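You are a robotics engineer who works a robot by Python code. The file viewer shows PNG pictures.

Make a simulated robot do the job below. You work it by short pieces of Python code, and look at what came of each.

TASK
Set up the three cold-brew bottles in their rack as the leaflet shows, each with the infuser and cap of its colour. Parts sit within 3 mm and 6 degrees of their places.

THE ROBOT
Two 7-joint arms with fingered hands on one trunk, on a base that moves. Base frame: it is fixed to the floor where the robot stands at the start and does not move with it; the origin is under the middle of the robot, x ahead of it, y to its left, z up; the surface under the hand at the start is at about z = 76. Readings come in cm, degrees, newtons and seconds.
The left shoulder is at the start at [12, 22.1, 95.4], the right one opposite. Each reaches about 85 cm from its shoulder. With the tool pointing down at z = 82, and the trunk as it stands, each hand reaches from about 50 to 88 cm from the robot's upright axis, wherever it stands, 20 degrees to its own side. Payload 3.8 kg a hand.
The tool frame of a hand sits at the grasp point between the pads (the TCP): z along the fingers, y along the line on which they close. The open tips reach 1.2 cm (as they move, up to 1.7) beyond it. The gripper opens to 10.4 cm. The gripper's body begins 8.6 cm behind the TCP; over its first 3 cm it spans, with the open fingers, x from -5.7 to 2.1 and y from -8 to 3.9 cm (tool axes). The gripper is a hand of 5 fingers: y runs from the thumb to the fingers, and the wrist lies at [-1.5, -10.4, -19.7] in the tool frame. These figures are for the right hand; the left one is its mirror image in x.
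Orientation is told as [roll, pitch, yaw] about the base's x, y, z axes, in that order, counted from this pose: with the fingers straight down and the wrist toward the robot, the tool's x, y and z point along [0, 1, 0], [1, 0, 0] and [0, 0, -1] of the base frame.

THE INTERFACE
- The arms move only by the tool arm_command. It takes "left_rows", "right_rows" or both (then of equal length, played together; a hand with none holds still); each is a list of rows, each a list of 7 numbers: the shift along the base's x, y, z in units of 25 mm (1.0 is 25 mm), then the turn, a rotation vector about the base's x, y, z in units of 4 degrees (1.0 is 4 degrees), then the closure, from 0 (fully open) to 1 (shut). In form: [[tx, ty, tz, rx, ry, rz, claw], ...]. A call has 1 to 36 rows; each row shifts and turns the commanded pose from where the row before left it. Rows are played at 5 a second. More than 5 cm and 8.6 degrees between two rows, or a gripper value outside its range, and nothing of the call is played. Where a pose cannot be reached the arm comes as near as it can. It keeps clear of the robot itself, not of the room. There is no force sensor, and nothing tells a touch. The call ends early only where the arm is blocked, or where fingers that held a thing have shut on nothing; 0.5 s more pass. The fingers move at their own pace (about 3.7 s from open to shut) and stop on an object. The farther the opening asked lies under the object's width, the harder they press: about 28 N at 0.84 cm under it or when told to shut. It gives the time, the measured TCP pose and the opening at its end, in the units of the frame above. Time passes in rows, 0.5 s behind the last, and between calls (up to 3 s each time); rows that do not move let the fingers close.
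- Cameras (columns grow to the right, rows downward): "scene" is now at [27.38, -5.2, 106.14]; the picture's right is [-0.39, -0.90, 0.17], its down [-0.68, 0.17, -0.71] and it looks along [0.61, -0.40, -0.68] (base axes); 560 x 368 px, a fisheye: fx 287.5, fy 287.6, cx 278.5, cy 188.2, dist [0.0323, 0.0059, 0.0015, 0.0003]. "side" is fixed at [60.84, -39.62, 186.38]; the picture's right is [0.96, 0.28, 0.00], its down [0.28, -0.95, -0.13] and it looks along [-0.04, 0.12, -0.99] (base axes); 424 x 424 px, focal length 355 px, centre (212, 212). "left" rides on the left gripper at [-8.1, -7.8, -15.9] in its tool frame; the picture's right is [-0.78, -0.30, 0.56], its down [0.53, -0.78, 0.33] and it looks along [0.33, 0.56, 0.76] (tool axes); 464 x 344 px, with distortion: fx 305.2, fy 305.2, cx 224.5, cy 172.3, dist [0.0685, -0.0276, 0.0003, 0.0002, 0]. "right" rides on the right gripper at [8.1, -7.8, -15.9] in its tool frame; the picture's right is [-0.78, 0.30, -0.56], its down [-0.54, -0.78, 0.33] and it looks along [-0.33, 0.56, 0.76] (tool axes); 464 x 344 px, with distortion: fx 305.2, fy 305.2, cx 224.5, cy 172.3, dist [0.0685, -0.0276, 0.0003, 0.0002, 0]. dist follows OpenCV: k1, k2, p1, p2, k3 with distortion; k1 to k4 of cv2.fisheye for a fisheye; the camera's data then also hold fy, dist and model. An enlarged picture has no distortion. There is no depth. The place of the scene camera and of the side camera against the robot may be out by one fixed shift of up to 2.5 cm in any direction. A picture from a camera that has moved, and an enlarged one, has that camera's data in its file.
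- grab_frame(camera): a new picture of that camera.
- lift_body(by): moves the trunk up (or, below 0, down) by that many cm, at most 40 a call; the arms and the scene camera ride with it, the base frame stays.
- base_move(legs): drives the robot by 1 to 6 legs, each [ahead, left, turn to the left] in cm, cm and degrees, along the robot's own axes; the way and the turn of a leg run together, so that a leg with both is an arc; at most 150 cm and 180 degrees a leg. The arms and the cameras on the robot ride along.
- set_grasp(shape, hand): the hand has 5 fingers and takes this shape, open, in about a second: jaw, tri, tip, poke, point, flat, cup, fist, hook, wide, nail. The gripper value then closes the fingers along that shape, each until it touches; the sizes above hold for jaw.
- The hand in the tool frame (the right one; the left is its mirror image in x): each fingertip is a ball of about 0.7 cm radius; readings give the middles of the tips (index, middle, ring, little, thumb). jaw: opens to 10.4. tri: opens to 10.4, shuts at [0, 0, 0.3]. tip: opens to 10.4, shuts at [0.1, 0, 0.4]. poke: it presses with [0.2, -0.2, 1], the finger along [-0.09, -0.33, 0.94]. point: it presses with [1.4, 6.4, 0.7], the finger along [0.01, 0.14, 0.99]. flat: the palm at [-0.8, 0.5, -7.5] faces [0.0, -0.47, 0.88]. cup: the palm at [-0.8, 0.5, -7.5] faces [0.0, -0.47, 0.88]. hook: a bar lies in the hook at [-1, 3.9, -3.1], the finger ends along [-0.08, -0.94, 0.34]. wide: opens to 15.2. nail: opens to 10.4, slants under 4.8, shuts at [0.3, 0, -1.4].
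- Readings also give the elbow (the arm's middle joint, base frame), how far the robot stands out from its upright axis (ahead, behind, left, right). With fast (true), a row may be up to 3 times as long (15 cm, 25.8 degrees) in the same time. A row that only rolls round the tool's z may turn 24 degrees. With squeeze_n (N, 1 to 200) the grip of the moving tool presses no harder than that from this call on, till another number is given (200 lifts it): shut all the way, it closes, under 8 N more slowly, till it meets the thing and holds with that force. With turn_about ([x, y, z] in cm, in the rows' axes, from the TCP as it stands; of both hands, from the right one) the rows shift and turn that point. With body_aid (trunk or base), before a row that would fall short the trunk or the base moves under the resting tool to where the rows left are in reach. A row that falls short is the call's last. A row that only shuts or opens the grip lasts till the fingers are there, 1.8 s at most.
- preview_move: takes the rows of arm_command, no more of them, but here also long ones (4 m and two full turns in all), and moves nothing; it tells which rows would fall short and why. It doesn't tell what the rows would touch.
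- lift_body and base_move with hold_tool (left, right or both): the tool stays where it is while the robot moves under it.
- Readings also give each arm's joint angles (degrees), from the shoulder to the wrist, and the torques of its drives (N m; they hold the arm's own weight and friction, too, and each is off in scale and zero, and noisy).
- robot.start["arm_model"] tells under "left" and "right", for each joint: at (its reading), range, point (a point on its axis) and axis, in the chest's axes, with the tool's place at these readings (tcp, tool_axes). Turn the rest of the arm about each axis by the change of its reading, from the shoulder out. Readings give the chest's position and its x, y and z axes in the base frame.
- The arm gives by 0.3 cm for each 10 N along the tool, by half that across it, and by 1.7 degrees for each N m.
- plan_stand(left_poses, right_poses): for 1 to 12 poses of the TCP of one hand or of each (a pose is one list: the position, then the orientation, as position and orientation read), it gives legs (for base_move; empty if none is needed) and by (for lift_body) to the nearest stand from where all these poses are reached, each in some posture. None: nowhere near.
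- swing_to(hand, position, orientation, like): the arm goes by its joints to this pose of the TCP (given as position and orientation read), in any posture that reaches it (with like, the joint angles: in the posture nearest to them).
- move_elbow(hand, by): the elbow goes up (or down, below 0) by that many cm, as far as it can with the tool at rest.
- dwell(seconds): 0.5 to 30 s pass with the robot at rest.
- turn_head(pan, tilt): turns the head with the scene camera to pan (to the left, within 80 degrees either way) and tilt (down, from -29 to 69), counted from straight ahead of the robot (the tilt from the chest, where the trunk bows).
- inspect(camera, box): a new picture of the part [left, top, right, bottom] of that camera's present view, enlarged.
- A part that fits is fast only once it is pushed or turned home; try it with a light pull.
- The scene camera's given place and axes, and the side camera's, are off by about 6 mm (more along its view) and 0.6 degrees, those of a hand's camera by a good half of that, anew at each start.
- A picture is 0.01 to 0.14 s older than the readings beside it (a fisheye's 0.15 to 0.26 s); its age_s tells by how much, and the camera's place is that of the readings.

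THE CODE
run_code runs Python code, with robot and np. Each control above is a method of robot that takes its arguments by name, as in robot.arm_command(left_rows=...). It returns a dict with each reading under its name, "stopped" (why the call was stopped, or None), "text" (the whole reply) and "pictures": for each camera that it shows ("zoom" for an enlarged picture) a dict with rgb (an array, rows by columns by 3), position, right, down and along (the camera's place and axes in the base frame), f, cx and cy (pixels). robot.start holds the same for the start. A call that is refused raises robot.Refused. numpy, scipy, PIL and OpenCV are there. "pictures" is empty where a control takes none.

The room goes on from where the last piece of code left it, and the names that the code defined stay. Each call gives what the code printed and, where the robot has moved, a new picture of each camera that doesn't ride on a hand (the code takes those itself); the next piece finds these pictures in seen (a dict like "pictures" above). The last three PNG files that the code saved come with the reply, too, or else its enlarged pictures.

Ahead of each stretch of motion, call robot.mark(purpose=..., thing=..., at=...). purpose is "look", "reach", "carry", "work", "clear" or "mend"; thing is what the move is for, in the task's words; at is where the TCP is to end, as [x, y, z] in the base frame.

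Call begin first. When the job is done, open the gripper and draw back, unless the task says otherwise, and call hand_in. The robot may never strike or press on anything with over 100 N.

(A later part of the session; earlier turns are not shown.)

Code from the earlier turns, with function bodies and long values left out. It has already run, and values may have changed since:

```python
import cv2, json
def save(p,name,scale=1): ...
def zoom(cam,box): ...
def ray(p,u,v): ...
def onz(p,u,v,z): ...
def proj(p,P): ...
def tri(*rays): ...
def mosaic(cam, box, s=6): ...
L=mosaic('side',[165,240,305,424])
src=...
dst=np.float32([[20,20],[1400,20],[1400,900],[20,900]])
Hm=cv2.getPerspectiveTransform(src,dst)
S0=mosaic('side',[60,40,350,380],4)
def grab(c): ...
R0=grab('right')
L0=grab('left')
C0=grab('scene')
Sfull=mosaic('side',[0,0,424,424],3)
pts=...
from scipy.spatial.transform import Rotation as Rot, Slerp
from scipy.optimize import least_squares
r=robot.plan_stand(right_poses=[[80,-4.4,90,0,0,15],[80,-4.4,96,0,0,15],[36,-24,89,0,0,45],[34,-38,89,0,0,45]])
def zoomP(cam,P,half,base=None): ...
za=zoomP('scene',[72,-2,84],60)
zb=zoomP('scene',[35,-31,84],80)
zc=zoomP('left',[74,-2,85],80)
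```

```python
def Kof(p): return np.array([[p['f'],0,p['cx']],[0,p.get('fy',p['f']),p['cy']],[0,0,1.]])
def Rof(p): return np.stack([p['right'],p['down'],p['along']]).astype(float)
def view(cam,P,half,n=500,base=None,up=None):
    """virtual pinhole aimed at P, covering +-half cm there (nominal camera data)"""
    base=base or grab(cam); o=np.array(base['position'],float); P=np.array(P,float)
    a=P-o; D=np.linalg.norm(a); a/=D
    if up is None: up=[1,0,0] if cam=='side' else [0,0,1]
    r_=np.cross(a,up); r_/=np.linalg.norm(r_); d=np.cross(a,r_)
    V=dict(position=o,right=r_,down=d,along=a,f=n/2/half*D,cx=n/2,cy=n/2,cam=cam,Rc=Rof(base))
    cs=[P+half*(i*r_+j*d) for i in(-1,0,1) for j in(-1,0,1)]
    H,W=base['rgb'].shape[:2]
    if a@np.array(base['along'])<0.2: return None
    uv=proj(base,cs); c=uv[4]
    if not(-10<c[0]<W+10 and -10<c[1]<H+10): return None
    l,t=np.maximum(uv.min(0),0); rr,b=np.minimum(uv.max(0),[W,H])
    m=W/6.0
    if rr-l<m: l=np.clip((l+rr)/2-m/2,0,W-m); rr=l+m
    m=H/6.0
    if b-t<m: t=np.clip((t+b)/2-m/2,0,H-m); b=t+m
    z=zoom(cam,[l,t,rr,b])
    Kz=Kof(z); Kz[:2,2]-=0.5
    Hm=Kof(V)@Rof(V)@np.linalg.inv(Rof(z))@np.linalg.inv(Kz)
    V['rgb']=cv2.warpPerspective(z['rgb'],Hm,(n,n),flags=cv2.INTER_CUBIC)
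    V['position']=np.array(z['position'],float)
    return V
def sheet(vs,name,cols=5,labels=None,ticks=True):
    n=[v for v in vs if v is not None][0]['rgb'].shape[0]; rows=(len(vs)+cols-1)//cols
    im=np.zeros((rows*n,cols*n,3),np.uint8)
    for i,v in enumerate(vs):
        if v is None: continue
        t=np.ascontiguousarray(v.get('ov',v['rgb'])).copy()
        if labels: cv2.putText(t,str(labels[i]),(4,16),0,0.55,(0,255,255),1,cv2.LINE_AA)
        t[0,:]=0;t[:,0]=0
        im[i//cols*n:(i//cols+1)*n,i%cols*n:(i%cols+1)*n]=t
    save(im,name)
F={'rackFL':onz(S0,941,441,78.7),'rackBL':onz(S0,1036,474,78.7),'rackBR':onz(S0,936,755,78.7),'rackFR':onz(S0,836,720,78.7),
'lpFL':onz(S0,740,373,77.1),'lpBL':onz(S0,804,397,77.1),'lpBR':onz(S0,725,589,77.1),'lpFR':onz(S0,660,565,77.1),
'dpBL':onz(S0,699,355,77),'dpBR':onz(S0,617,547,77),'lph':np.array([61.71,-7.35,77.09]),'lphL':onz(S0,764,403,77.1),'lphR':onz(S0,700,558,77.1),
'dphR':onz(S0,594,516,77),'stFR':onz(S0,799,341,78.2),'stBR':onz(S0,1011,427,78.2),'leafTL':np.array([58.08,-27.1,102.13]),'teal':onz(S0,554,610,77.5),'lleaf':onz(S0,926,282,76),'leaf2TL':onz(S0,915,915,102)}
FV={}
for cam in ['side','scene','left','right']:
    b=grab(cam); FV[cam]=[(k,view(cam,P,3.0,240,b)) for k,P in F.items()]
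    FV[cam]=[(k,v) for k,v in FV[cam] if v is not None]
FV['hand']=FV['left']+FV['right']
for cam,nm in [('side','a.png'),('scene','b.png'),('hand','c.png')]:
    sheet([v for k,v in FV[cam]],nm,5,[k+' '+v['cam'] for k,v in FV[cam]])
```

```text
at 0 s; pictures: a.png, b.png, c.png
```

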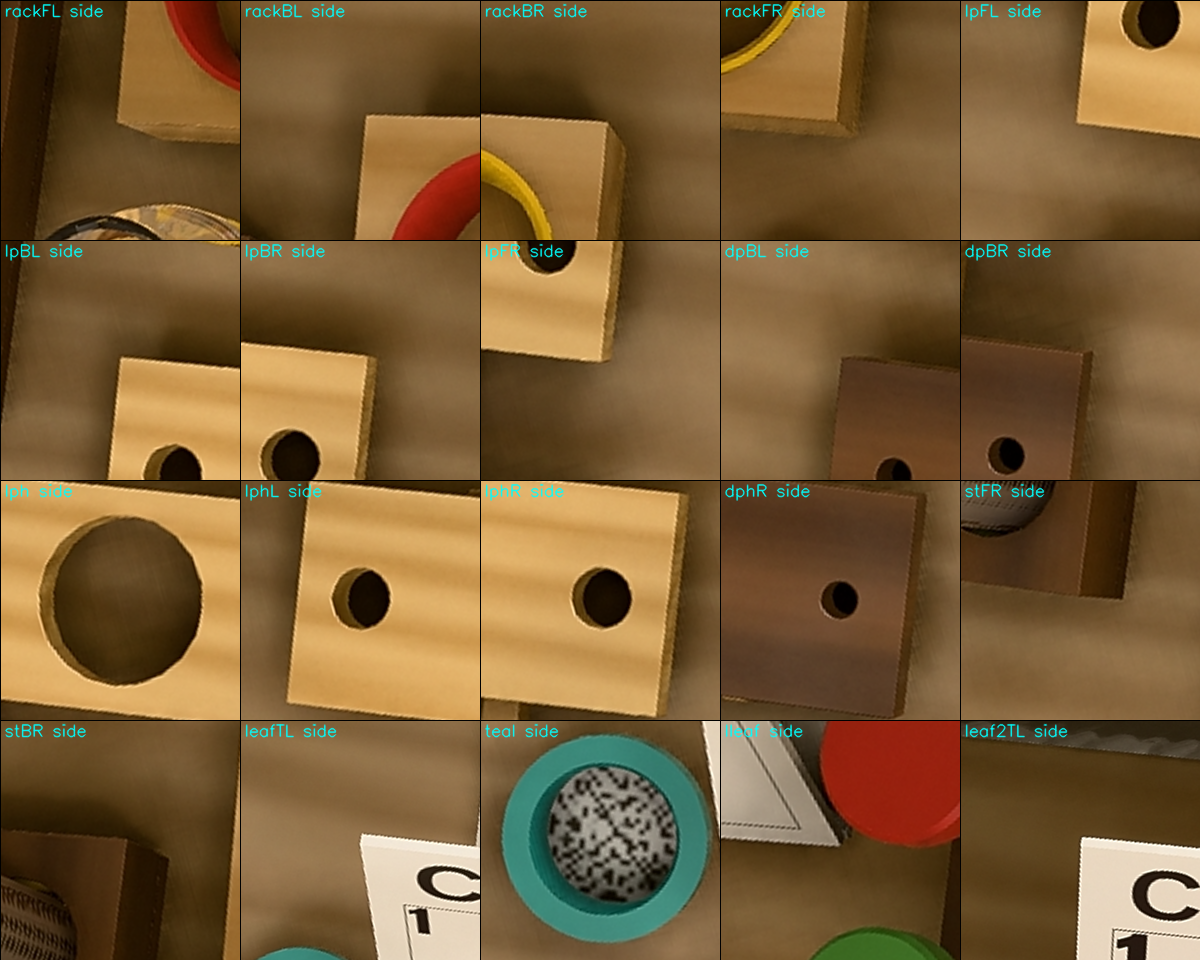

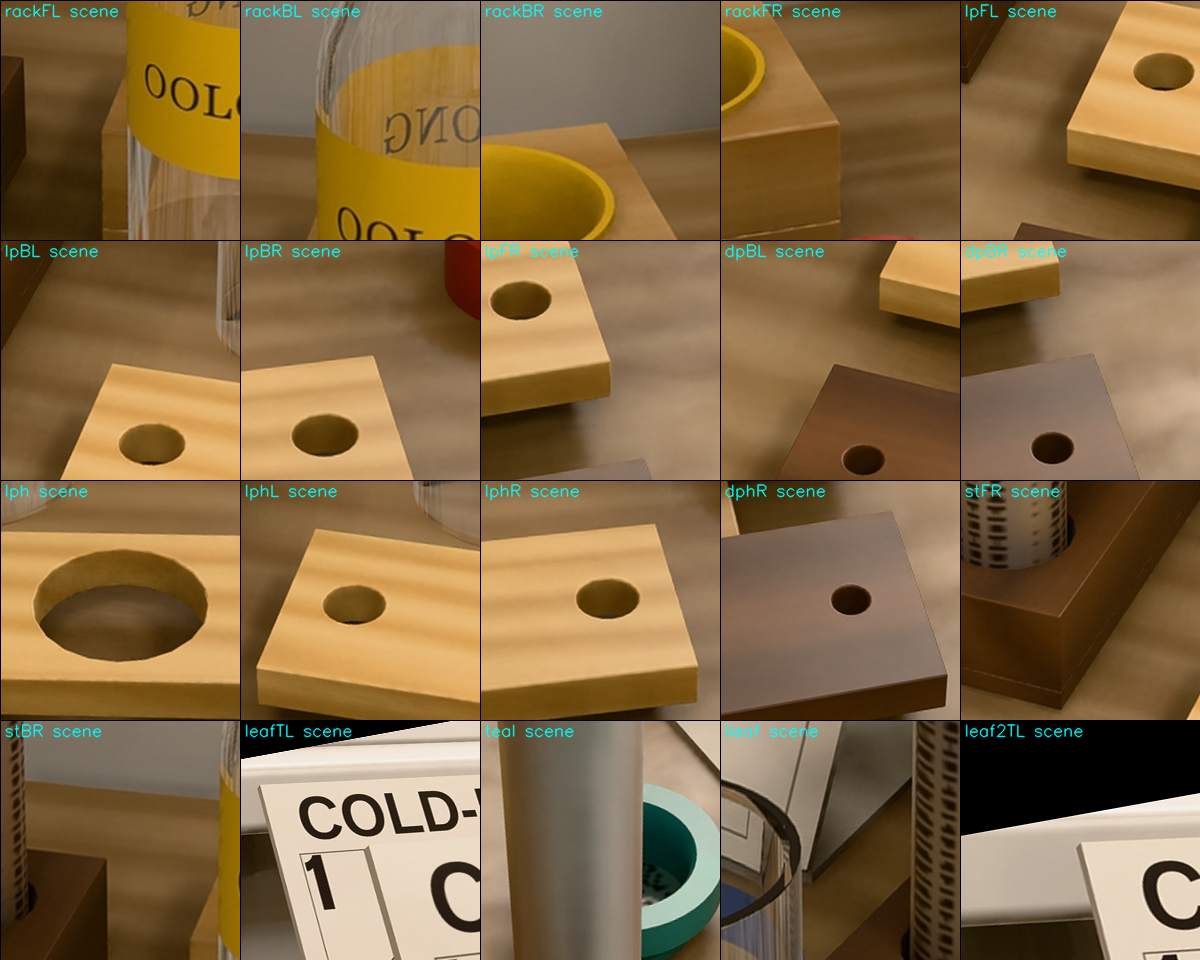

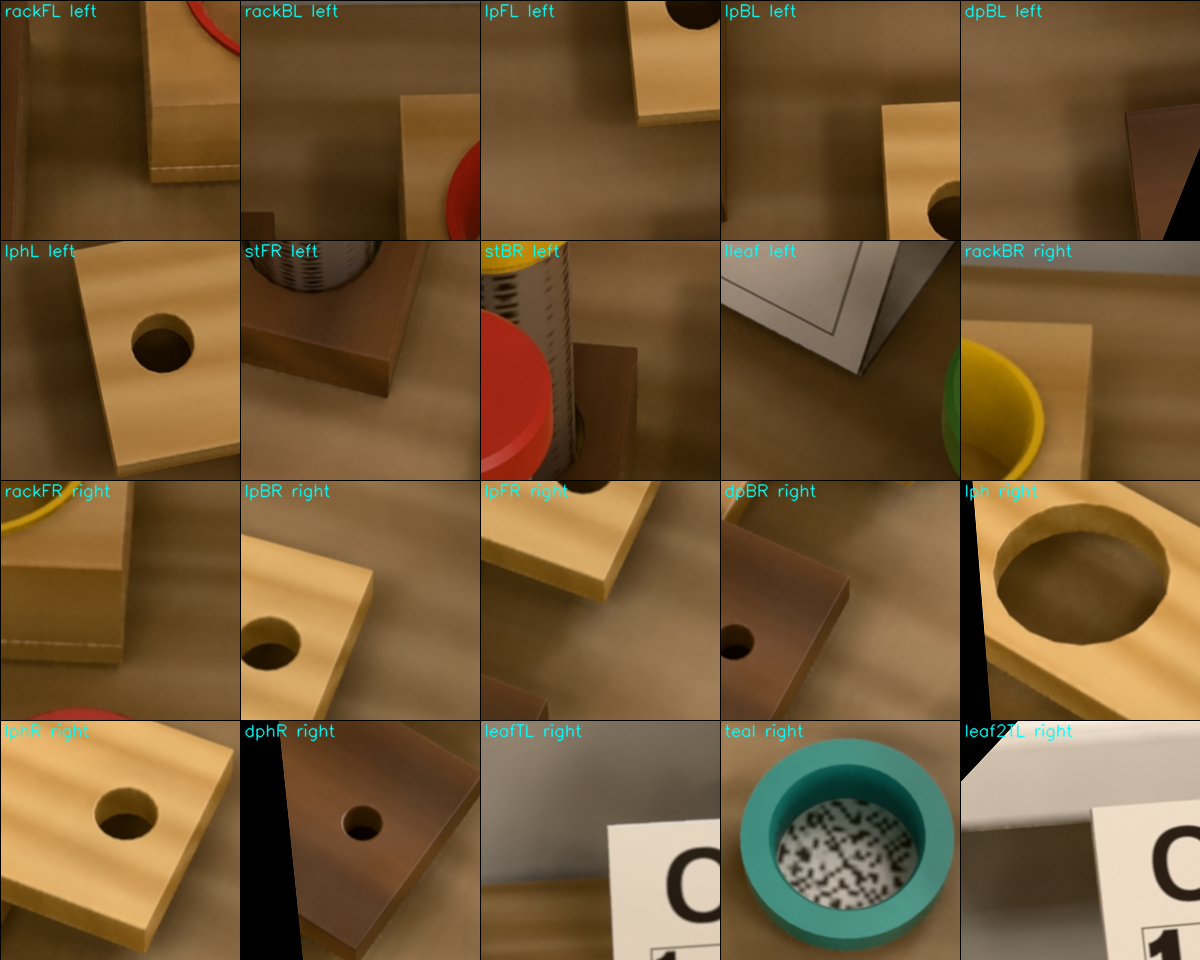

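```python
OBS=[]
def addobs(lst,clicks,n=240,cols=5):
    for (u,v) in clicks:
        i=int(v//n)*cols+int(u//n); k,V=lst[i]
        o,d=ray(V,u%n,v%n); OBS.append((k,V['cam'],o,d,V['Rc']))
addobs(FV['side'],[(118,122),(367,115),(608,122),(838,121),(1077,123),(120,357),(367,356),(601,362),(842,358),(1084,353),(121,601),(361,598),(602,598),(839,600),(1080,596),(128,839),(360,836),(604,838),(839,846),(1081,839)])
addobs(FV['scene'],[(103,123),(608,123),(838,124),(1067,128),(113,364),(373,355),(610,362),(835,364),(1093,354),(121,604),(354,605),(608,598),(851,600),(1060,616),(106,859),(368,847),(1078,844)])
addobs(FV['hand'],[(151,106),(401,96),(637,116),(882,105),(1127,112),(163,343),(390,361),(637,348),(860,375),(1092,324),(124,570),(373,571),(605,580),(849,577),(1082,573),(126,813),(362,823),(608,826),(847,836),(1092,809)])
CAMS=['side','scene','left','right']
CAL={c:np.zeros(6) for c in CAMS}; CAL['shift']=np.zeros(3)
def corr(cam,o,d,Rc,cal=None):
    cal=cal or CAL; x=cal[cam]
    o2=o+Rc.T@x[:3]+(cal['shift'] if cam in('side','scene') else 0)
    return o2,Rc.T@Rot.from_rotvec(np.radians(x[3:])).as_matrix()@Rc@d
SAMEZ=[['rackFL','rackBL','rackBR','rackFR'],['lpFL','lpBL','lpBR','lpFR','lph','lphL','lphR','dpBL','dpBR','dphR']]
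def bundle(verbose=True):
    global CAL
    keys=sorted({o[0] for o in OBS})
    def un(x):
        cal={c:x[6*i:6*i+6] for i,c in enumerate(CAMS)}; cal['shift']=x[24:27]
        return cal,{k:x[27+3*i:30+3*i] for i,k in enumerate(keys)}
    def res(x):
        cal,P=un(x); r=[]
        for k,cam,o,d,Rc in OBS:
            o2,d2=corr(cam,o,d,Rc,cal); r+=list(np.cross(P[k]-o2,d2)/0.05)
        for c in CAMS:
            s=np.array([.45,.45,.8,.4,.4,.4])*(1 if c in('side','scene') else .55); r+=list(cal[c]/s)
        r+=list(cal['shift']/1.2)
        for g in SAMEZ:
            zz=np.array([P[k][2] for k in g if k in P]); r+=list((zz-zz.mean())/0.02)
        return np.array(r)
    x0=np.concatenate([CAL[c] for c in CAMS]+[CAL['shift']]+[F[k] for k in keys])
    s=least_squares(res,x0,loss='soft_l1',f_scale=2)
    CAL,P=un(s.x); F.update(P)
    if verbose:
        cov=np.linalg.inv(s.jac.T@s.jac); sd=np.sqrt(np.diag(cov)); sc,sP=un(sd)
        for c in CAL: print(c,CAL[c],sc[c])
        for k in keys: print(k,P[k],sP[k])
        e=np.linalg.norm(res(s.x)[:3*len(OBS)].reshape(-1,3),axis=1)*0.05
        print('rms',np.sqrt((e**2).mean()),[(OBS[i][0],OBS[i][1],round(e[i],2)) for i in np.argsort(-e)[:5]])
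bundle()
```

```text
side [-0.38 -0.08  0.06 -0.03  0.06 -0.16] [0.4  0.38 0.68 0.19 0.2  0.17]
scene [-0.1  -0.32  0.58  0.28  0.14  0.44] [0.35 0.44 0.53 0.19 0.17 0.14]
left [-0.13  0.11 -0.03 -0.06 -0.09  0.13] [0.22 0.21 0.32 0.19 0.21 0.18]
right [ 0.09  0.06  0.44 -0.18  0.02 -0.29] [0.21 0.21 0.31 0.16 0.15 0.16]
shift [-0.06 -0.34  0.5 ] [0.48 0.4  0.55]
dpBL [56.01  1.02 78.49] [0.28 0.24 0.45]
dpBR [ 54.28 -15.75  78.49] [0.28 0.22 0.45]
dphR [ 51.71 -13.78  78.49] [0.27 0.21 0.45]
leaf2TL [ 78.48 -37.3  102.59] [0.4  0.3  0.33]
leafTL [ 57.79 -27.48 102.53] [0.29 0.24 0.32]
lleaf [71.7  12.8  76.85] [0.38 0.31 0.51]
lpBL [64.95  0.08 78.49] [0.33 0.24 0.45]
lpBR [ 63.2  -16.69  78.49] [0.32 0.22 0.45]
lpFL [59.42  0.68 78.48] [0.3  0.24 0.45]
lpFR [ 57.7  -16.12  78.49] [0.29 0.22 0.45]
lph [61.3  -8.01 78.49] [0.31 0.22 0.45]
lphL [62.01 -1.29 78.49] [0.31 0.23 0.45]
lphR [ 60.63 -14.74  78.49] [0.3  0.22 0.45]
rackBL [83.8  -1.46 79.87] [0.45 0.25 0.45]
rackBR [ 81.74 -24.76  79.87] [0.44 0.25 0.45]
rackFL [75.94 -0.73 79.88] [0.39 0.24 0.45]
rackFR [ 73.84 -24.07  79.87] [0.38 0.25 0.45]
stBR [81.1   1.93 79.03] [0.43 0.26 0.46]
stFR [63.38  4.21 79.06] [0.32 0.25 0.46]
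teal [ 50.88 -21.91  78.29] [0.27 0.23 0.48]
rms 0.02844673722828834 [('rackFL', 'scene', np.float64(0.1)), ('rackFR', 'scene', np.float64(0.06)), ('stBR', 'left', np.float64(0.05)), ('lleaf', 'side', np.float64(0.05)), ('rackFL', 'left', np.float64(0.04))]
at 0 s; pictures: none, as the robot has not moved
```

```python
R00=np.array([[0,1,0],[1,0,0],[0,0,-1.]]).T
def Rtool(o): return Rot.from_euler('xyz',o,degrees=True).as_matrix()@R00
def rpy(R): return Rot.from_matrix(R@R00.T).as_euler('xyz',degrees=True)
ST=dict(robot.start)
def row_to(hand,P,o,claw=0):
    d=(np.array(P)-np.array(ST[hand+'_position']))/2.5
    rv=np.degrees(Rot.from_matrix(Rtool(o)@Rtool(ST[hand+'_orientation']).T).as_rotvec())/4
    return [list(map(float,d))+list(map(float,rv))+[claw]]
import time
t=time.time()
for P in [[82,-22,90],[86,-22,90],[82,-22,105],[76,-22,105],[82,-22,118],[76,-22,118],[70,-22,118],[64,-22,118]]:
    r=robot.preview_move(right_rows=row_to('right',P,[0,0,0])); print(P,r['text'])
print(time.time()-t, r.keys())
```

```text
[82, -22, 90] right hand would fall short: row 1 (row 1: joint 2 at its end (1 is at the shoulder); short by 5.3 cm and 0.0 degrees; another posture of the arm reaches the last pose; with body_aid the robot looks for a place from which the rows are in reach)
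right fingertips at the last pose, as now bent (base frame): [[87.8, -21.3, 89.7], [87.9, -23.0, 89.6], [87.9, -24.7, 90.0], [87.7, -26.2, 91.9], [76.1, -22.0, 89.8]]
[86, -22, 90] right hand would fall short: row 1 (row 1: joint 2 at its end (1 is at the shoulder); short by 9.7 cm and 0.0 degrees; no clear posture reaches the last pose from here; it does with the base 10.0 cm ahead and 0.0 to the left; it does with the tool turned by [0.0, -30.0, 0.0] degrees about the base axes; with body_aid the robot looks for a place from which the rows are in reach)
right fingertips at the last pose, as now bent (base frame): [[91.8, -21.3, 89.7], [91.9, -23.0, 89.6], [91.9, -24.7, 90.0], [91.7, -26.2, 91.9], [80.1, -22.0, 89.8]]
[82, -22, 105] right hand would fall short: row 1 (row 1: joint 2 at its end (1 is at the shoulder); short by 10.1 cm and 0.0 degrees; no clear posture reaches the last pose from here; it does with the base 10.0 cm ahead and 0.0 to the left; it does with the tool turned by [0.0, -30.0, 0.0] degrees about the base axes; with body_aid the robot looks for a place from which the rows are in reach)
right fingertips at the last pose, as now bent (base frame): [[87.8, -21.3, 104.7], [87.9, -23.0, 104.6], [87.9, -24.7, 105.0], [87.7, -26.2, 106.9], [76.1, -22.0, 104.8]]
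[76, -22, 105] right hand would fall short: row 1 (row 1: joint 2 at its end (1 is at the shoulder); short by 4.4 cm and 0.0 degrees; another posture of the arm reaches the last pose; with body_aid the robot looks for a place from which the rows are in reach)
right fingertips at the last pose, as now bent (base frame): [[81.8, -21.3, 104.7], [81.9, -23.0, 104.6], [81.9, -24.7, 105.0], [81.7, -26.2, 106.9], [70.1, -22.0, 104.8]]
[82, -22, 118] right hand would fall short: row 1 (row 1: joint 2 at its end (1 is at the shoulder); short by 16.3 cm and 0.0 degrees; no clear posture reaches the last pose from here; it does with the base 20.0 cm ahead and 0.0 to the left; with body_aid the robot looks for a place from which the rows are in reach)
right fingertips at the last pose, as now bent (base frame): [[87.8, -21.3, 117.7], [87.9, -23.0, 117.6], [87.9, -24.7, 118.0], [87.7, -26.2, 119.9], [76.1, -22.0, 117.8]]
[76, -22, 118] right hand would fall short: row 1 (row 1: joint 2 at its end (1 is at the shoulder); short by 11.3 cm and 0.0 degrees; no clear posture reaches the last pose from here; it does with the base 10.0 cm ahead and 0.0 to the left and the trunk moved by 15.0; it does with the tool turned by [0.0, -30.0, 0.0] degrees about the base axes; with body_aid the robot looks for a place from which the rows are in reach)
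right fingertips at the last pose, as now bent (base frame): [[81.8, -21.3, 117.7], [81.9, -23.0, 117.6], [81.9, -24.7, 118.0], [81.7, -26.2, 119.9], [70.1, -22.0, 117.8]]
[70, -22, 118] right hand would fall short: row 1 (row 1: joint 2 at its end (1 is at the shoulder); short by 6.7 cm and 0.0 degrees; the last pose is in reach with the trunk moved by 5.0 cm; with body_aid the robot looks for a place from which the rows are in reach)
right fingertips at the last pose, as now bent (base frame): [[75.8, -21.3, 117.7], [75.9, -23.0, 117.6], [75.9, -24.7, 118.0], [75.7, -26.2, 119.9], [64.1, -22.0, 117.8]]
[64, -22, 118] right hand would fall short: row 1 (row 1: joint 2 at its end (1 is at the shoulder); short by 2.3 cm and 0.0 degrees; another posture of the arm reaches the last pose; with body_aid the robot looks for a place from which the rows are in reach)
right fingertips at the last pose, as now bent (base frame): [[69.8, -21.3, 117.7], [69.9, -23.0, 117.6], [69.9, -24.7, 118.0], [69.7, -26.2, 119.9], [58.1, -22.0, 117.8]]
4.225312948226929 dict_keys(['stopped', 'text', 'right hand would fall short', 'right fingertips at the last pose, as now bent (base frame)', 'pictures'])
at 0 s; pictures: scene, side
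```

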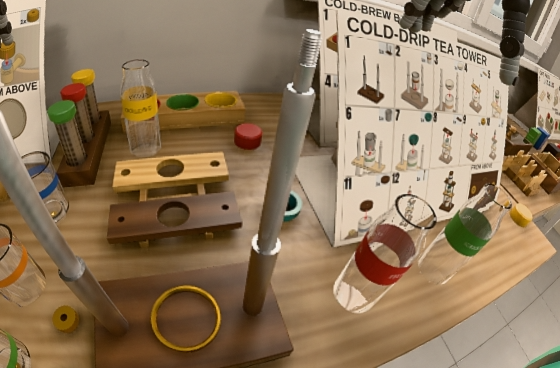

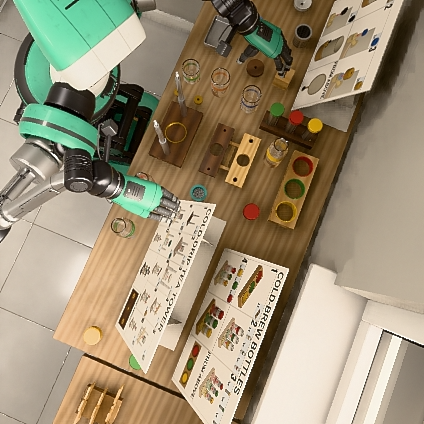

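```python
from scipy.spatial import ConvexHull
def cor(V):
    W=dict(V); cam=V['cam']; Rc=V['Rc']
    for k in('right','down','along'): W['position'],W[k]=corr(cam,np.array(V['position'],float),np.array(V[k],float),Rc)
    W['raw']=V
    return W
def cgrab(cam):
    b=grab(cam); b=dict(b); b['cam']=cam; b['Rc']=Rof(b); return b
def cview(cam,P,half,n=400,base=None):
    b=base or cgrab(cam); c=cor(b)
    Pn=np.array(b['position'])+Rof(b).T@Rof(c)@(np.array(P,float)-c['position'])
    return view(cam,Pn,half,n,b)
TH=np.linspace(0,2*np.pi,72,endpoint=False)
def circ(c,r,h=0,tilt=(0,0)):
    R=Rot.from_rotvec(np.radians([-tilt[1],tilt[0],0])).as_matrix()
    return np.array(c,float)+np.stack([r*np.cos(TH),r*np.sin(TH),h+0*TH],1)@R.T
def cmask(img,col):
    h,s,v=cv2.split(cv2.cvtColor(cv2.GaussianBlur(img,(0,0),0.8),cv2.COLOR_RGB2HSV)); h=h.astype(int)
    if col=='r': m=((h<7)|(h>170))&(s>130)&(v>40)
    if col=='g': m=(h>36)&(h<75)&(s>80)&(v>25)
    if col=='y': m=(h>=18)&(h<30)&(s>205)&(v>90)
    return cv2.morphologyEx(m.astype(np.uint8),cv2.MORPH_OPEN,np.ones((2,2),np.uint8))
def hullof(W,c,prof,tilt=(0,0)):
    uv=proj(W,np.vstack([circ(c,r,h,tilt) for r,h in prof])); H=ConvexHull(uv); return H,uv[H.vertices]
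def sdist(H,p): return (p@H.equations[:,:2].T+H.equations[:,2]).max(1)
def edgepts(W,c,prof,col,win,tilt=(0,0),N=90):
    H,poly=hullof(W,c,prof,tilt); sc=W['f']/np.linalg.norm(np.array(c)-W['position'])
    P=np.vstack([poly,poly[:1]]); s=np.r_[0,np.cumsum(np.linalg.norm(np.diff(P,axis=0),axis=1))]
    ss=np.linspace(0,s[-1],N,endpoint=False); p=np.stack([np.interp(ss,s,P[:,0]),np.interp(ss,s,P[:,1])],1)
    nr=H.equations[(p@H.equations[:,:2].T+H.equations[:,2]).argmax(1),:2]
    m=cv2.GaussianBlur(cmask(W['rgb'],col).astype(np.float32),(0,0),1); lab=cv2.GaussianBlur(cv2.cvtColor(W['rgb'],cv2.COLOR_RGB2LAB).astype(np.float32),(0,0),1)
    t=np.arange(-win*sc-3,win*sc+3,0.5); out=[]; n=W['rgb'].shape[0]
    for a,b in zip(p,nr):
        q=(a+t[:,None]*b).astype(np.float32)
        mv=cv2.remap(m,q[None,:,0],q[None,:,1],cv2.INTER_LINEAR)[0]; lv=cv2.remap(lab,q[None,:,0],q[None,:,1],cv2.INTER_LINEAR)[0]
        idx=np.where((mv[:-1]>=.5)&(mv[1:]<.5))[0]
        if not len(idx): continue
        i=idx[np.argmin(abs(t[idx]))]
        g=np.linalg.norm(np.diff(lv*[.5,1,1],axis=0),axis=1); lo=max(i-5,0); j=lo+np.argmax(g[lo:i+6])
        e=(q[j]+q[j+1])/2
        if lv[min(j+6,len(t)-1),0]<3 or e.min()<3 or e.max()>n-4: continue
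        out.append(e)
    return np.array(out).reshape(-1,2),sc
def fit(Vs,x0,model,col,wins=(0.8,0.35,0.15),prior=None):
    """model(x)->(centre,profile,tilt)"""
    Ws=[cor(V) for V in Vs if V is not None]; x=np.array(x0,float); xi=x.copy()
    for win in wins:
        c,prof,tl=model(x); E=[edgepts(W,c,prof,col,win,tl) for W in Ws]
        def res(x):
            c,prof,tl=model(x)
            r=[sdist(hullof(W,c,prof,tl)[0],e)/sc for W,(e,sc) in zip(Ws,E) if len(e)]
            return np.concatenate(r+[(x-xi)*(0.003 if prior is None else np.array(prior))])
        s=least_squares(res,x,loss='cauchy',f_scale=win/5,diff_step=None,x_scale=1.0); x=s.x
    c,prof,tl=model(x)
    for W,(e,sc) in zip(Ws,E):
        ov=W['rgb'].copy(); cv2.polylines(ov,[(hullof(W,c,prof,tl)[1]*16).astype(np.int32)],True,(0,255,255),1,cv2.LINE_AA,4)
        for q in e: cv2.circle(ov,tuple(np.round(q).astype(int)),1,(255,0,255),-1)
        W['ov']=ov
    return x,round(float(np.median(abs(s.fun))),3),Ws
OBJ={'ringr':[79.6,-4.9,79.9],'ringg':[78.85,-12.75,79.9],'ringy':[78.2,-20.4,79.9],'infg':[66.7,6.6,87.9],'infr':[72.6,5.8,87.9],'infy':[78.5,5,87.9],'capr':[68,-23,78.6],'capy':[32.9,-71.5,78.6],'capg':[48,-74.3,78.6],
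'boty':[70.1,-4.6,85],'botr':[35.5,-24.5,85],'botg':[33.7,-38.7,85]}
VW={k:[] for k in OBJ}
for cam in CAMS:
    b=cgrab(cam)
    for k,P in OBJ.items():
        V=cview(cam,P,9.5 if k.startswith('bot') else 4.5,600 if k.startswith('bot') else 300,b)
        if V is not None: VW[k].append(V)
def cyl(r,h,c=0.1): return [(r,-h),(r,-c),(r-c,0)]
allW=[];lab=[]
for k in ['ringr','ringg','ringy']:
    x,e,Ws=fit(VW[k],OBJ[k]+[3.2],lambda x:(x[:3],[(x[3],0)],(0,0)),k[-1]); print(k,x,e); allW+=Ws; lab+=[k+W['cam'] for W in Ws]
for k in ['infg','infr','infy','capr']:
    x,e,Ws=fit(VW[k],OBJ[k]+([2.1,1.2] if k[0]=='i' else [2.5,2.2]),lambda x:(x[:3],cyl(x[3],x[4]),(0,0)),k[-1]); print(k,x,e); allW+=Ws; lab+=[k+W['cam'] for W in Ws]
sheet(allW,'a.png',5,lab)
sheet(VW['boty']+VW['botr']+VW['botg'],'b.png',3,[V['cam'] for V in VW['boty']+VW['botr']+VW['botg']])
```

```text
ringr [79.51 -5.21 79.99  3.25] 0.011
ringg [ 78.84 -12.71  79.97   3.27] 0.025
ringy [ 78.17 -20.24  80.05   3.25] 0.019
infg [66.7   6.64 88.25  2.04  1.17] 0.014
infr [72.61  5.86 88.27  2.04  1.13] 0.021
infy [78.53  5.1  88.26  2.04  1.15] 0.016
capr [ 68.16 -22.86  78.65   2.46   2.47] 0.017
at 0 s; pictures: a.png, b.png
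```

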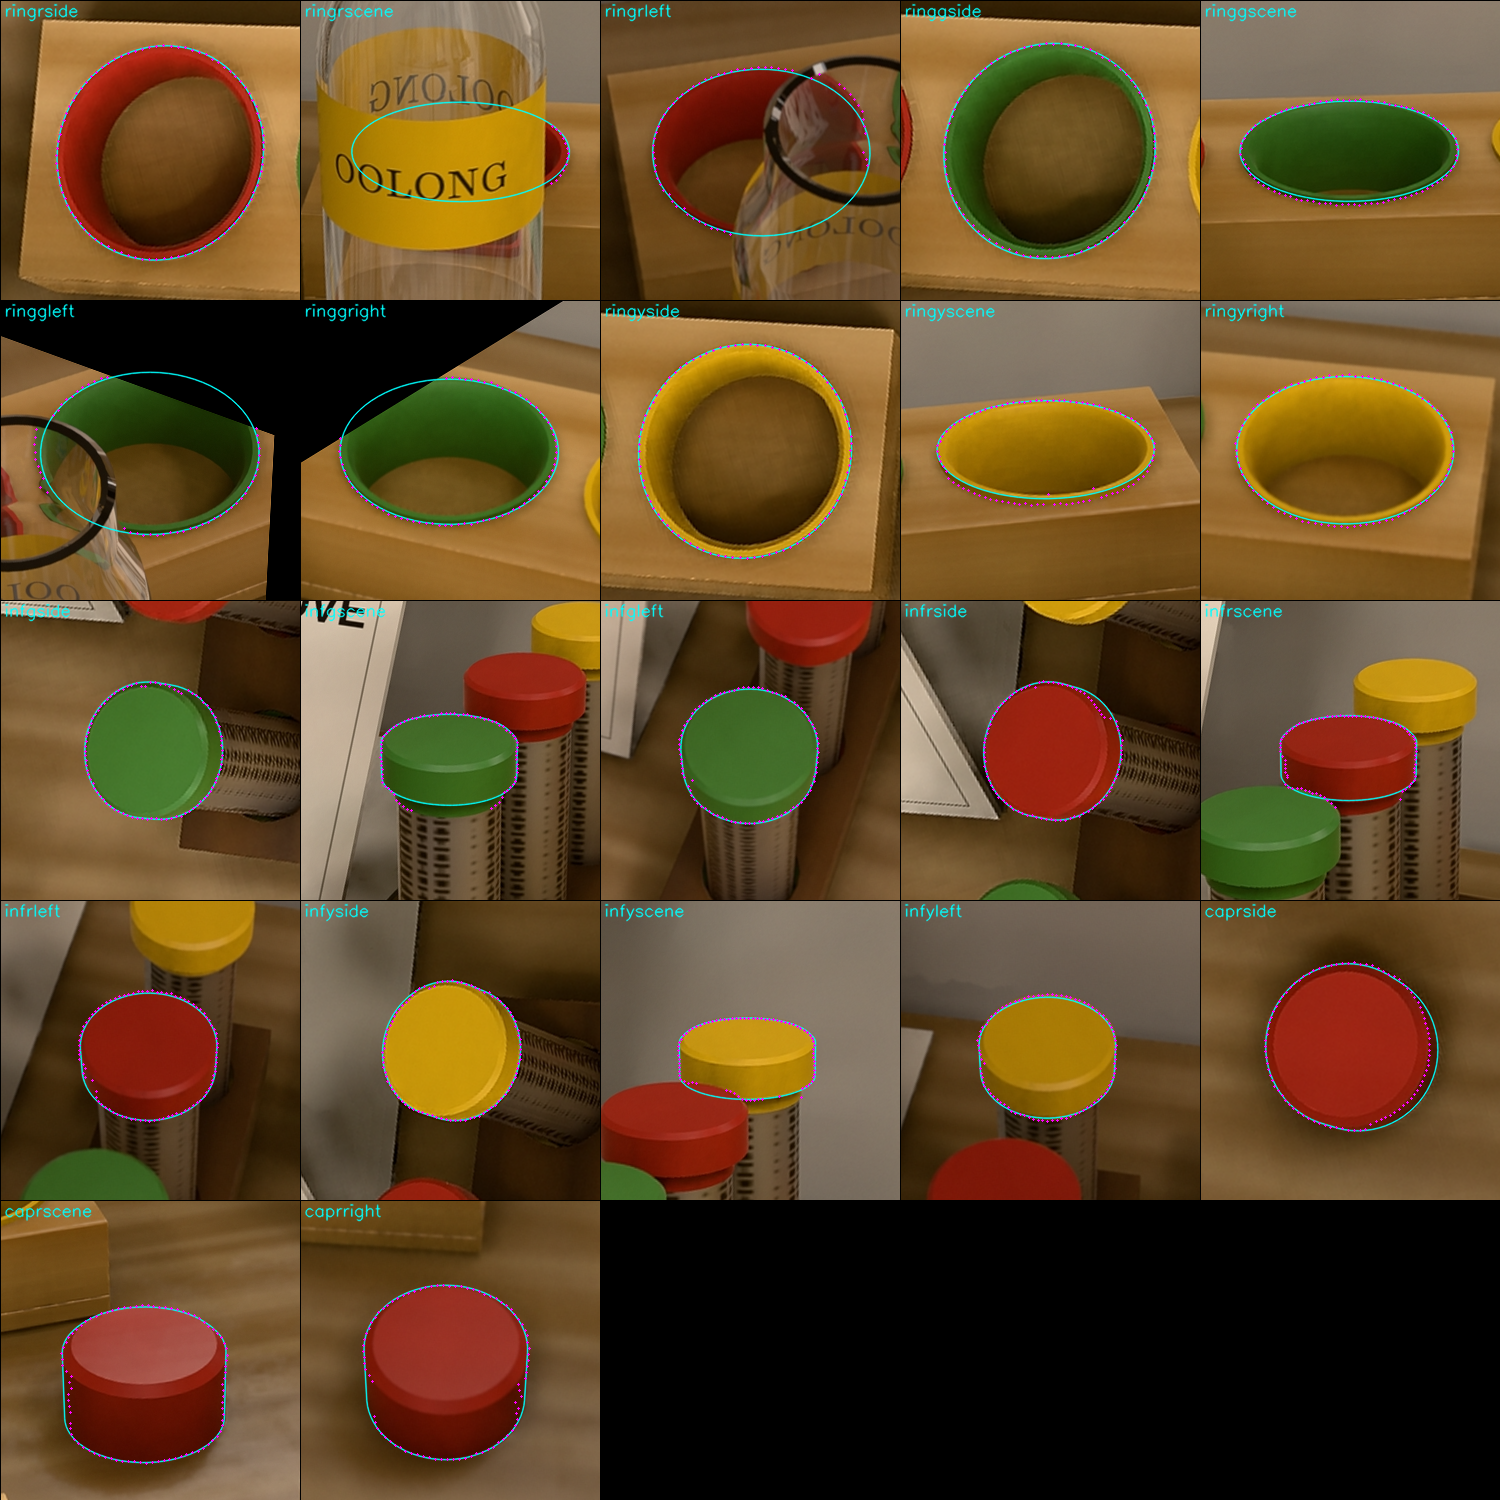

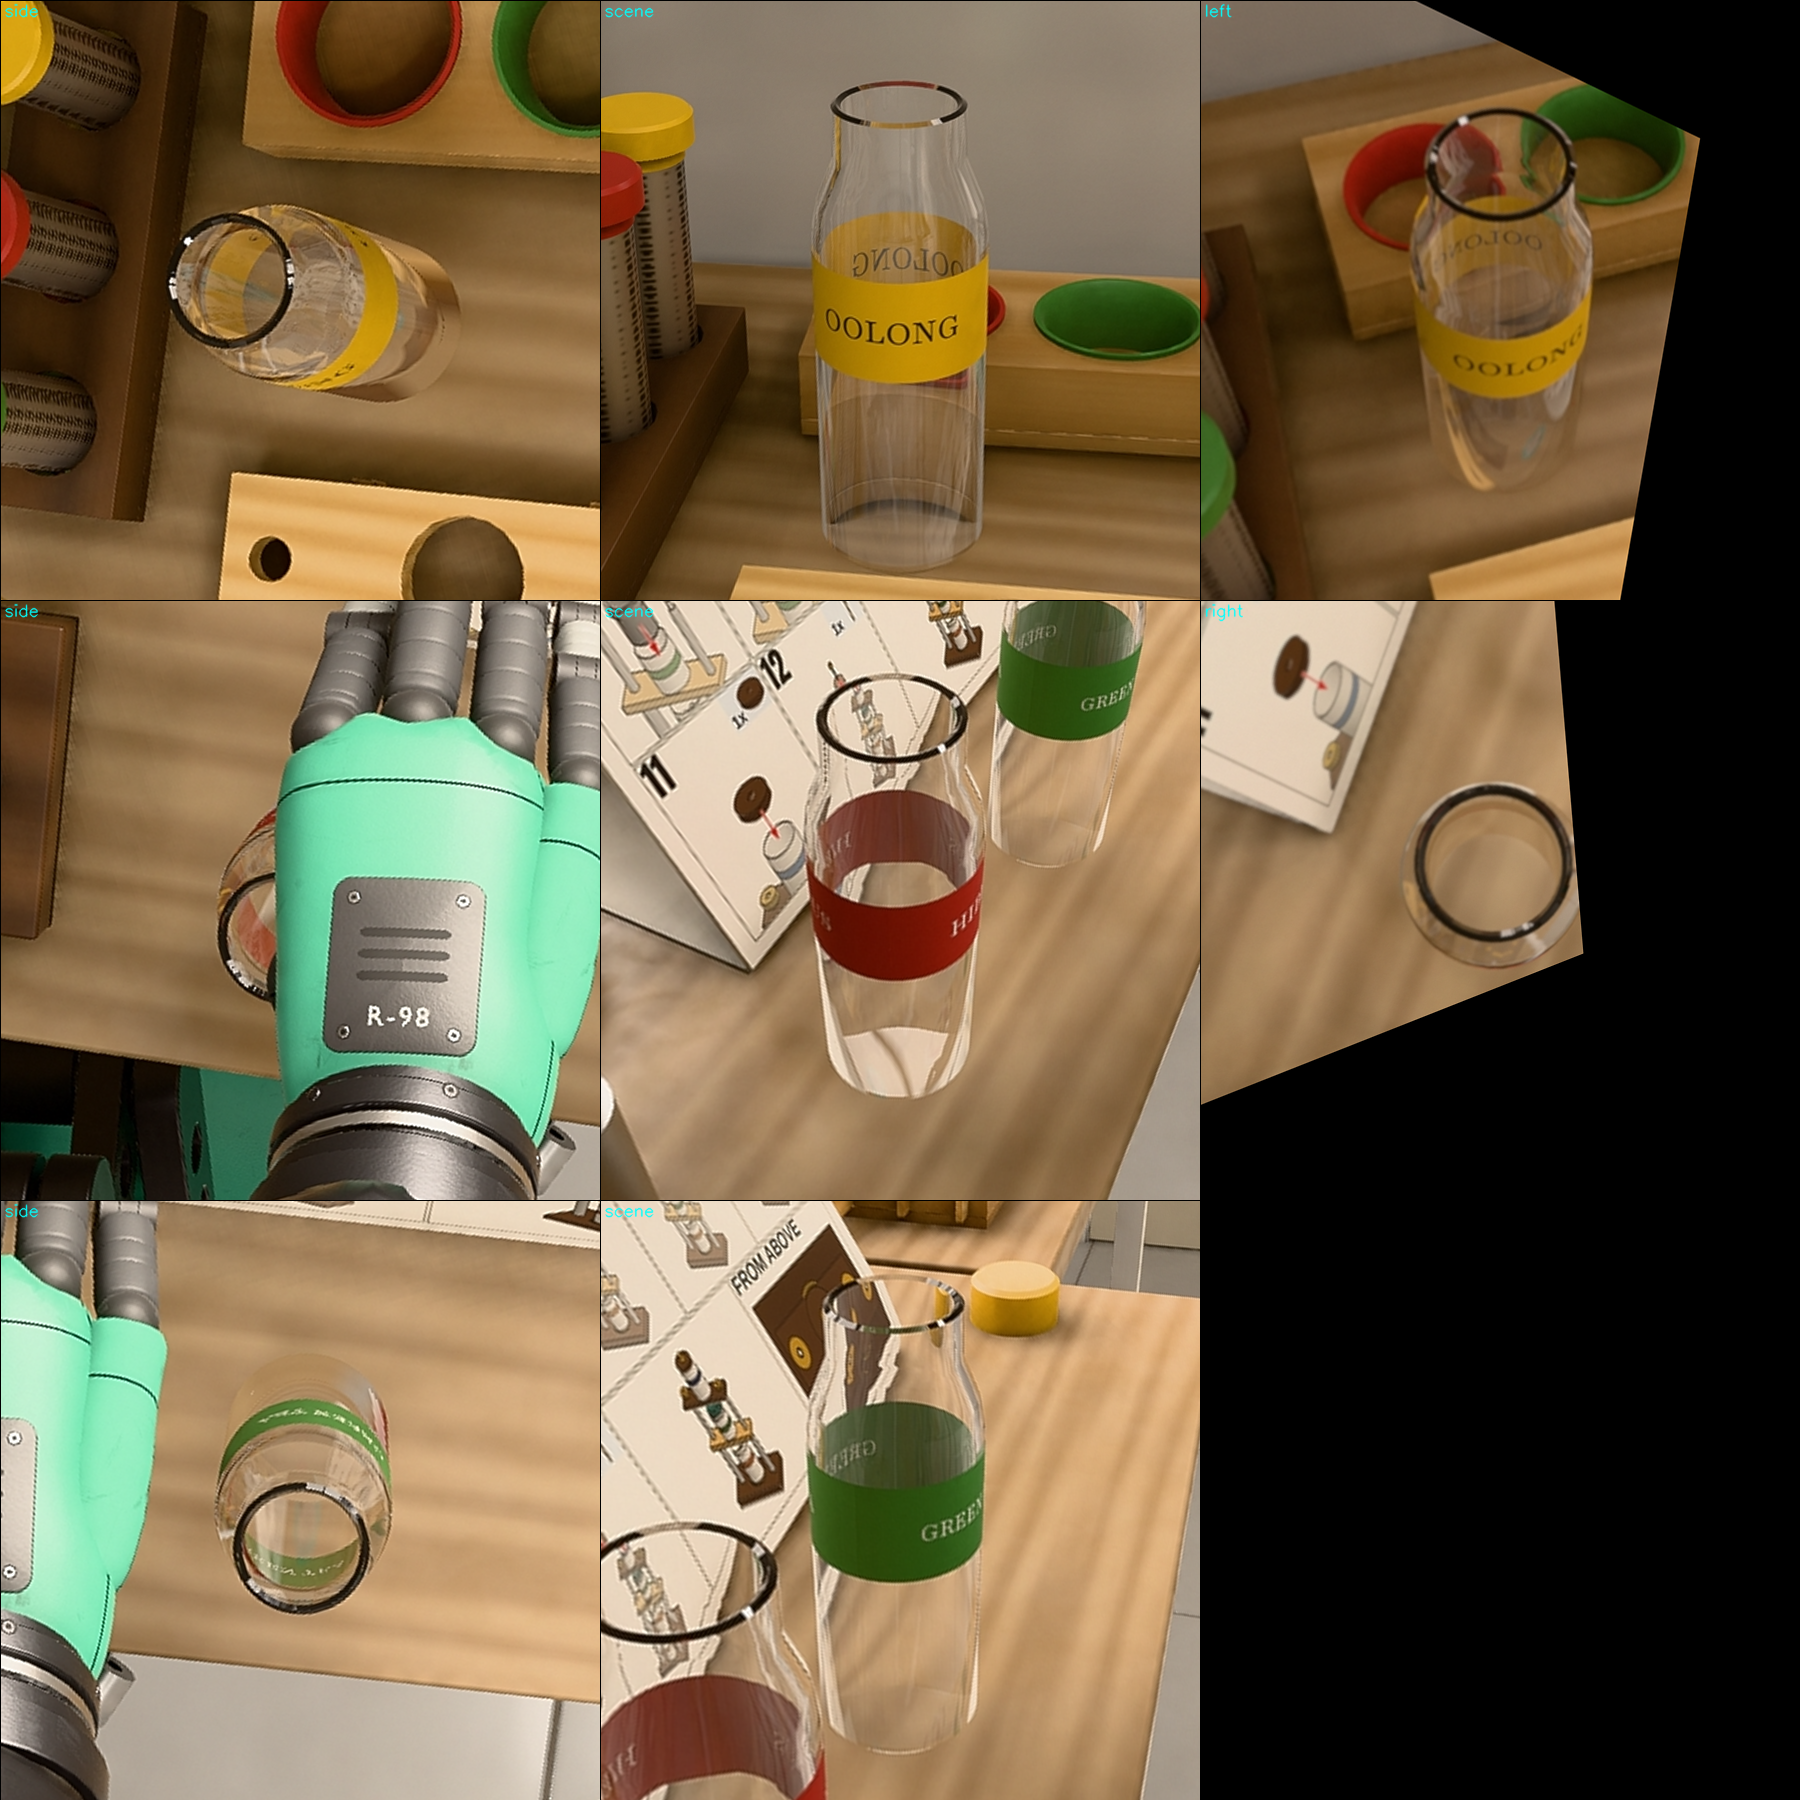

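```python
cl={'boty':[(230.5,280),(299.5,104.5),(302,165)],'botr':[None,(292.5,118.5),(295.5,263)],'botg':[(301.5,348),(294,104.5)]}
allW=[]
for k in cl:
    P,e=tri(*[ray(cor(V),*c) for V,c in zip(VW[k],cl[k]) if c]); print(k,'rim',P,e)
    x,e,Ws=fit(VW[k],[P[0],P[1],86.5,2.8,3.5],lambda x:(x[:3],[(x[3],0),(x[3],-x[4])],(0,0)),k[-1]); print(k,x,e)
    for W in Ws:
        for r_,h in [(2.05,0),(1.78,0),(2.0,-1.9),(2.75,-4.0),(2.75,76.2-P[2])]:
            cv2.polylines(W['ov'],[(proj(W,circ(P,r_,h))*16).astype(np.int32)],True,(0,0,255),1,cv2.LINE_AA,4)
    allW+=Ws
sheet([allW[i] for i in (0,1,2,4,5,7)],'a.png',3)
def rawS(S): 
    S=dict(S); S['cam']='side'; S['Rc']=Rof(S); return cor(S)
Sc=rawS(S0); Sf=rawS(Sfull); Cc=dict(C0); Cc['cam']='scene';Cc['Rc']=Rof(C0);Cc=cor(Cc)
print('rodR',tri(ray(Sc,380,326),ray(Cc,783/2.5,78/2.5)),'rodL',onz(Sc,467,133,104.2))
for k,a,z in [('leaf BL',(478,640),76.4),('leaf BR',(222,1140),76.4),('leaf TR',(343,1333),102.5),('leaf2 BL',(661,831),76.4),('front1',(505,10),76.2),('front2',(130,840),76.2),('corner',(2,1205),76.2),('back1',(1160,410),76.2),('back2',(830,1200),76.2),('blue',(767,218),87),('orange',(642,150),87),('grn',(524,112),85)]: print(k,onz(Sc,*a,z))
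print('lleaf TR',onz(Sf,1110,273,102.5),'sill',onz(Sf,935,792,100),onz(Sf,935,792,110))
print('sill',tri(ray(Sf,935,792),ray(R0,788/2.5,5/2.5)))
for z in (40,50,60,70,80): print(z,'waist front',onz(Sf,360,215,z),'back',onz(Sf,45,200,z),'link',onz(Sf,430,275,z),'base',onz(Sf,478,300,z-30))
```

```text
boty rim [70.12 -4.64 91.5 ] [0.02, 0.04, 0.04]
boty [70.11 -4.63 86.8   2.76  3.24] 0.015
botr rim [ 35.83 -25.02  91.52] [0.05, 0.05]
botr [ 35.73 -24.7   86.91   2.69   2.95] 0.009
botg rim [ 33.91 -38.83  91.61] [0.05, 0.05]
botg [ 33.88 -38.84  86.82   2.77   3.13] 0.015
rodR (array([ 37.99, -12.27, 104.1 ]), [0.08, 0.08]) rodL [ 39.38   0.99 104.2 ]
leaf BL [ 45.61 -25.47  76.4 ]
leaf BR [ 38.33 -67.32  76.4 ]
leaf TR [ 53.43 -68.96 102.5 ]
leaf2 BL [ 63.58 -35.77  76.4 ]
front1 [32.09 26.21 76.2 ]
front2 [ 24.36 -48.03  76.2 ]
corner [ 23.97 -76.5   76.2 ]
back1 [92.78  8.02 76.2 ]
back2 [ 83.4  -58.65  76.2 ]
blue [58.26  9.41 87.  ]
orange [47.9  11.92 87.  ]
grn [38.16 13.36 85.  ]
lleaf TR [ 86.76  11.02 102.5 ] sill [ 84.04 -34.53 100.  ] [ 81.32 -35.16 110.  ]
sill (array([ 83.8 , -34.55, 100.95]), [0.04, 0.04])
40 waist front [-1.05 26.48 40.  ] back [-46.04  15.64  40.  ] link [11.6  20.56 40.  ] base [11.06 30.92 10.  ]
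50 waist front [ 3.13 21.95 50.  ] back [-38.79  11.85  50.  ] link [14.92 16.44 50.  ] base [13.85 26.91 20.  ]
60 waist front [ 7.31 17.42 60.  ] back [-31.55   8.06  60.  ] link [18.25 12.31 60.  ] base [16.64 22.9  30.  ]
70 waist front [11.5 12.9 70. ] back [-24.3    4.28  70.  ] link [21.57  8.19 70.  ] base [19.43 18.89 40.  ]
80 waist front [15.68  8.37 80.  ] back [-17.05   0.49  80.  ] link [24.89  4.07 80.  ] base [22.22 14.88 50.  ]
at 0 s; pictures: a.png
```

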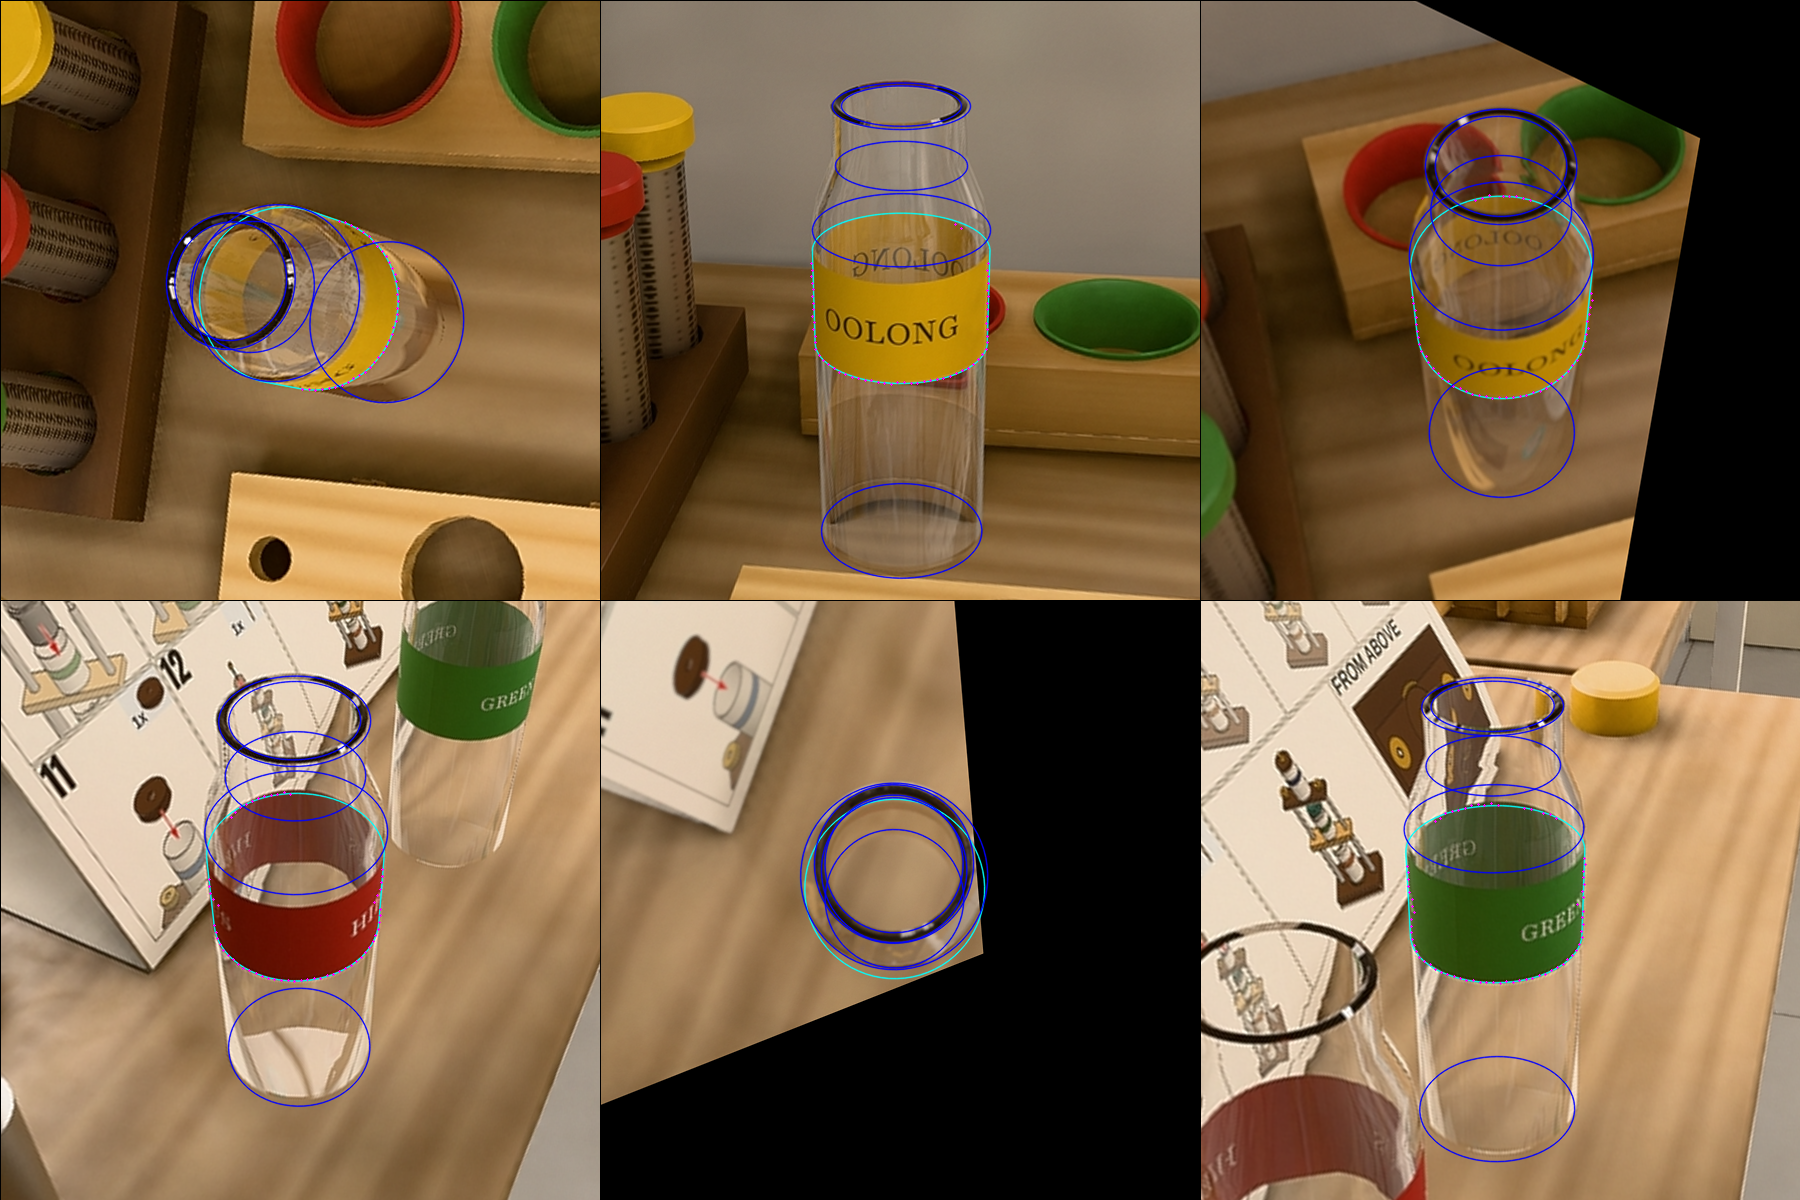

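```python
def upd(r,show=True):
    for k,v in r.items():
        if k not in('pictures',): ST[k]=v
    if show: print(r['text'])
    return r
robot.mark(purpose='reach',thing='red and green bottles',at=[42.8,-30.6,104.3])
r=upd(robot.lift_body(by=27,hold_tool='both'))
```

```text
time: 4.7
left_position: [58.59, 11.29, 99.45]
left_orientation: [0.0, 0.1, 0.0]
left_finger_gap: 10.38
left_shape: jaw
left_fingertips: [[-0.56, 5.79, 0.35], [1.1, 5.89, 0.37], [2.83, 5.99, -0.02], [4.27, 5.67, -1.9], [0.04, -5.88, 0.17]]
left_joint angles: [65.5, 34.5, -65.9, 91.9, 39.3, -75.0, 52.8]
left_joint torques: [16.12, 1.01, 8.35, 2.18, -0.61, 0.34, 0.17]
left_elbow: [25.45, 36.3, 115.76]
right_position: [42.85, -30.4, 104.04]
right_orientation: [0.0, 0.1, -0.1]
right_finger_gap: 10.37
right_shape: jaw
right_fingertips: [[0.58, 5.84, 0.33], [-1.06, 5.98, 0.34], [-2.79, 5.9, -0.05], [-4.29, 5.75, -1.87], [0.04, -5.9, 0.11]]
right_joint angles: [20.2, 87.1, -21.1, 129.8, -120.6, 62.3, -132.4]
right_joint torques: [8.0, 9.29, 7.87, 0.44, -0.41, -0.65, -0.02]
right_elbow: [5.74, -51.0, 124.63]
trunk travel left (down, up): [-33.3, 12.3]
robot x, y, heading: [-0.06, -0.19, 0.1]
stands out: [66.3, 31.6, 44.1, 58.1]
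chest position: [-1.7, 0.04, 126.13]
chest axes: [[0.9991, 0.0, -0.0417], [0.0, 1.0, 0.0001], [0.0417, -0.0001, 0.9991]]
head pan, tilt: [-25.4, 22.9]
at 5 s; pictures: scene, side
```

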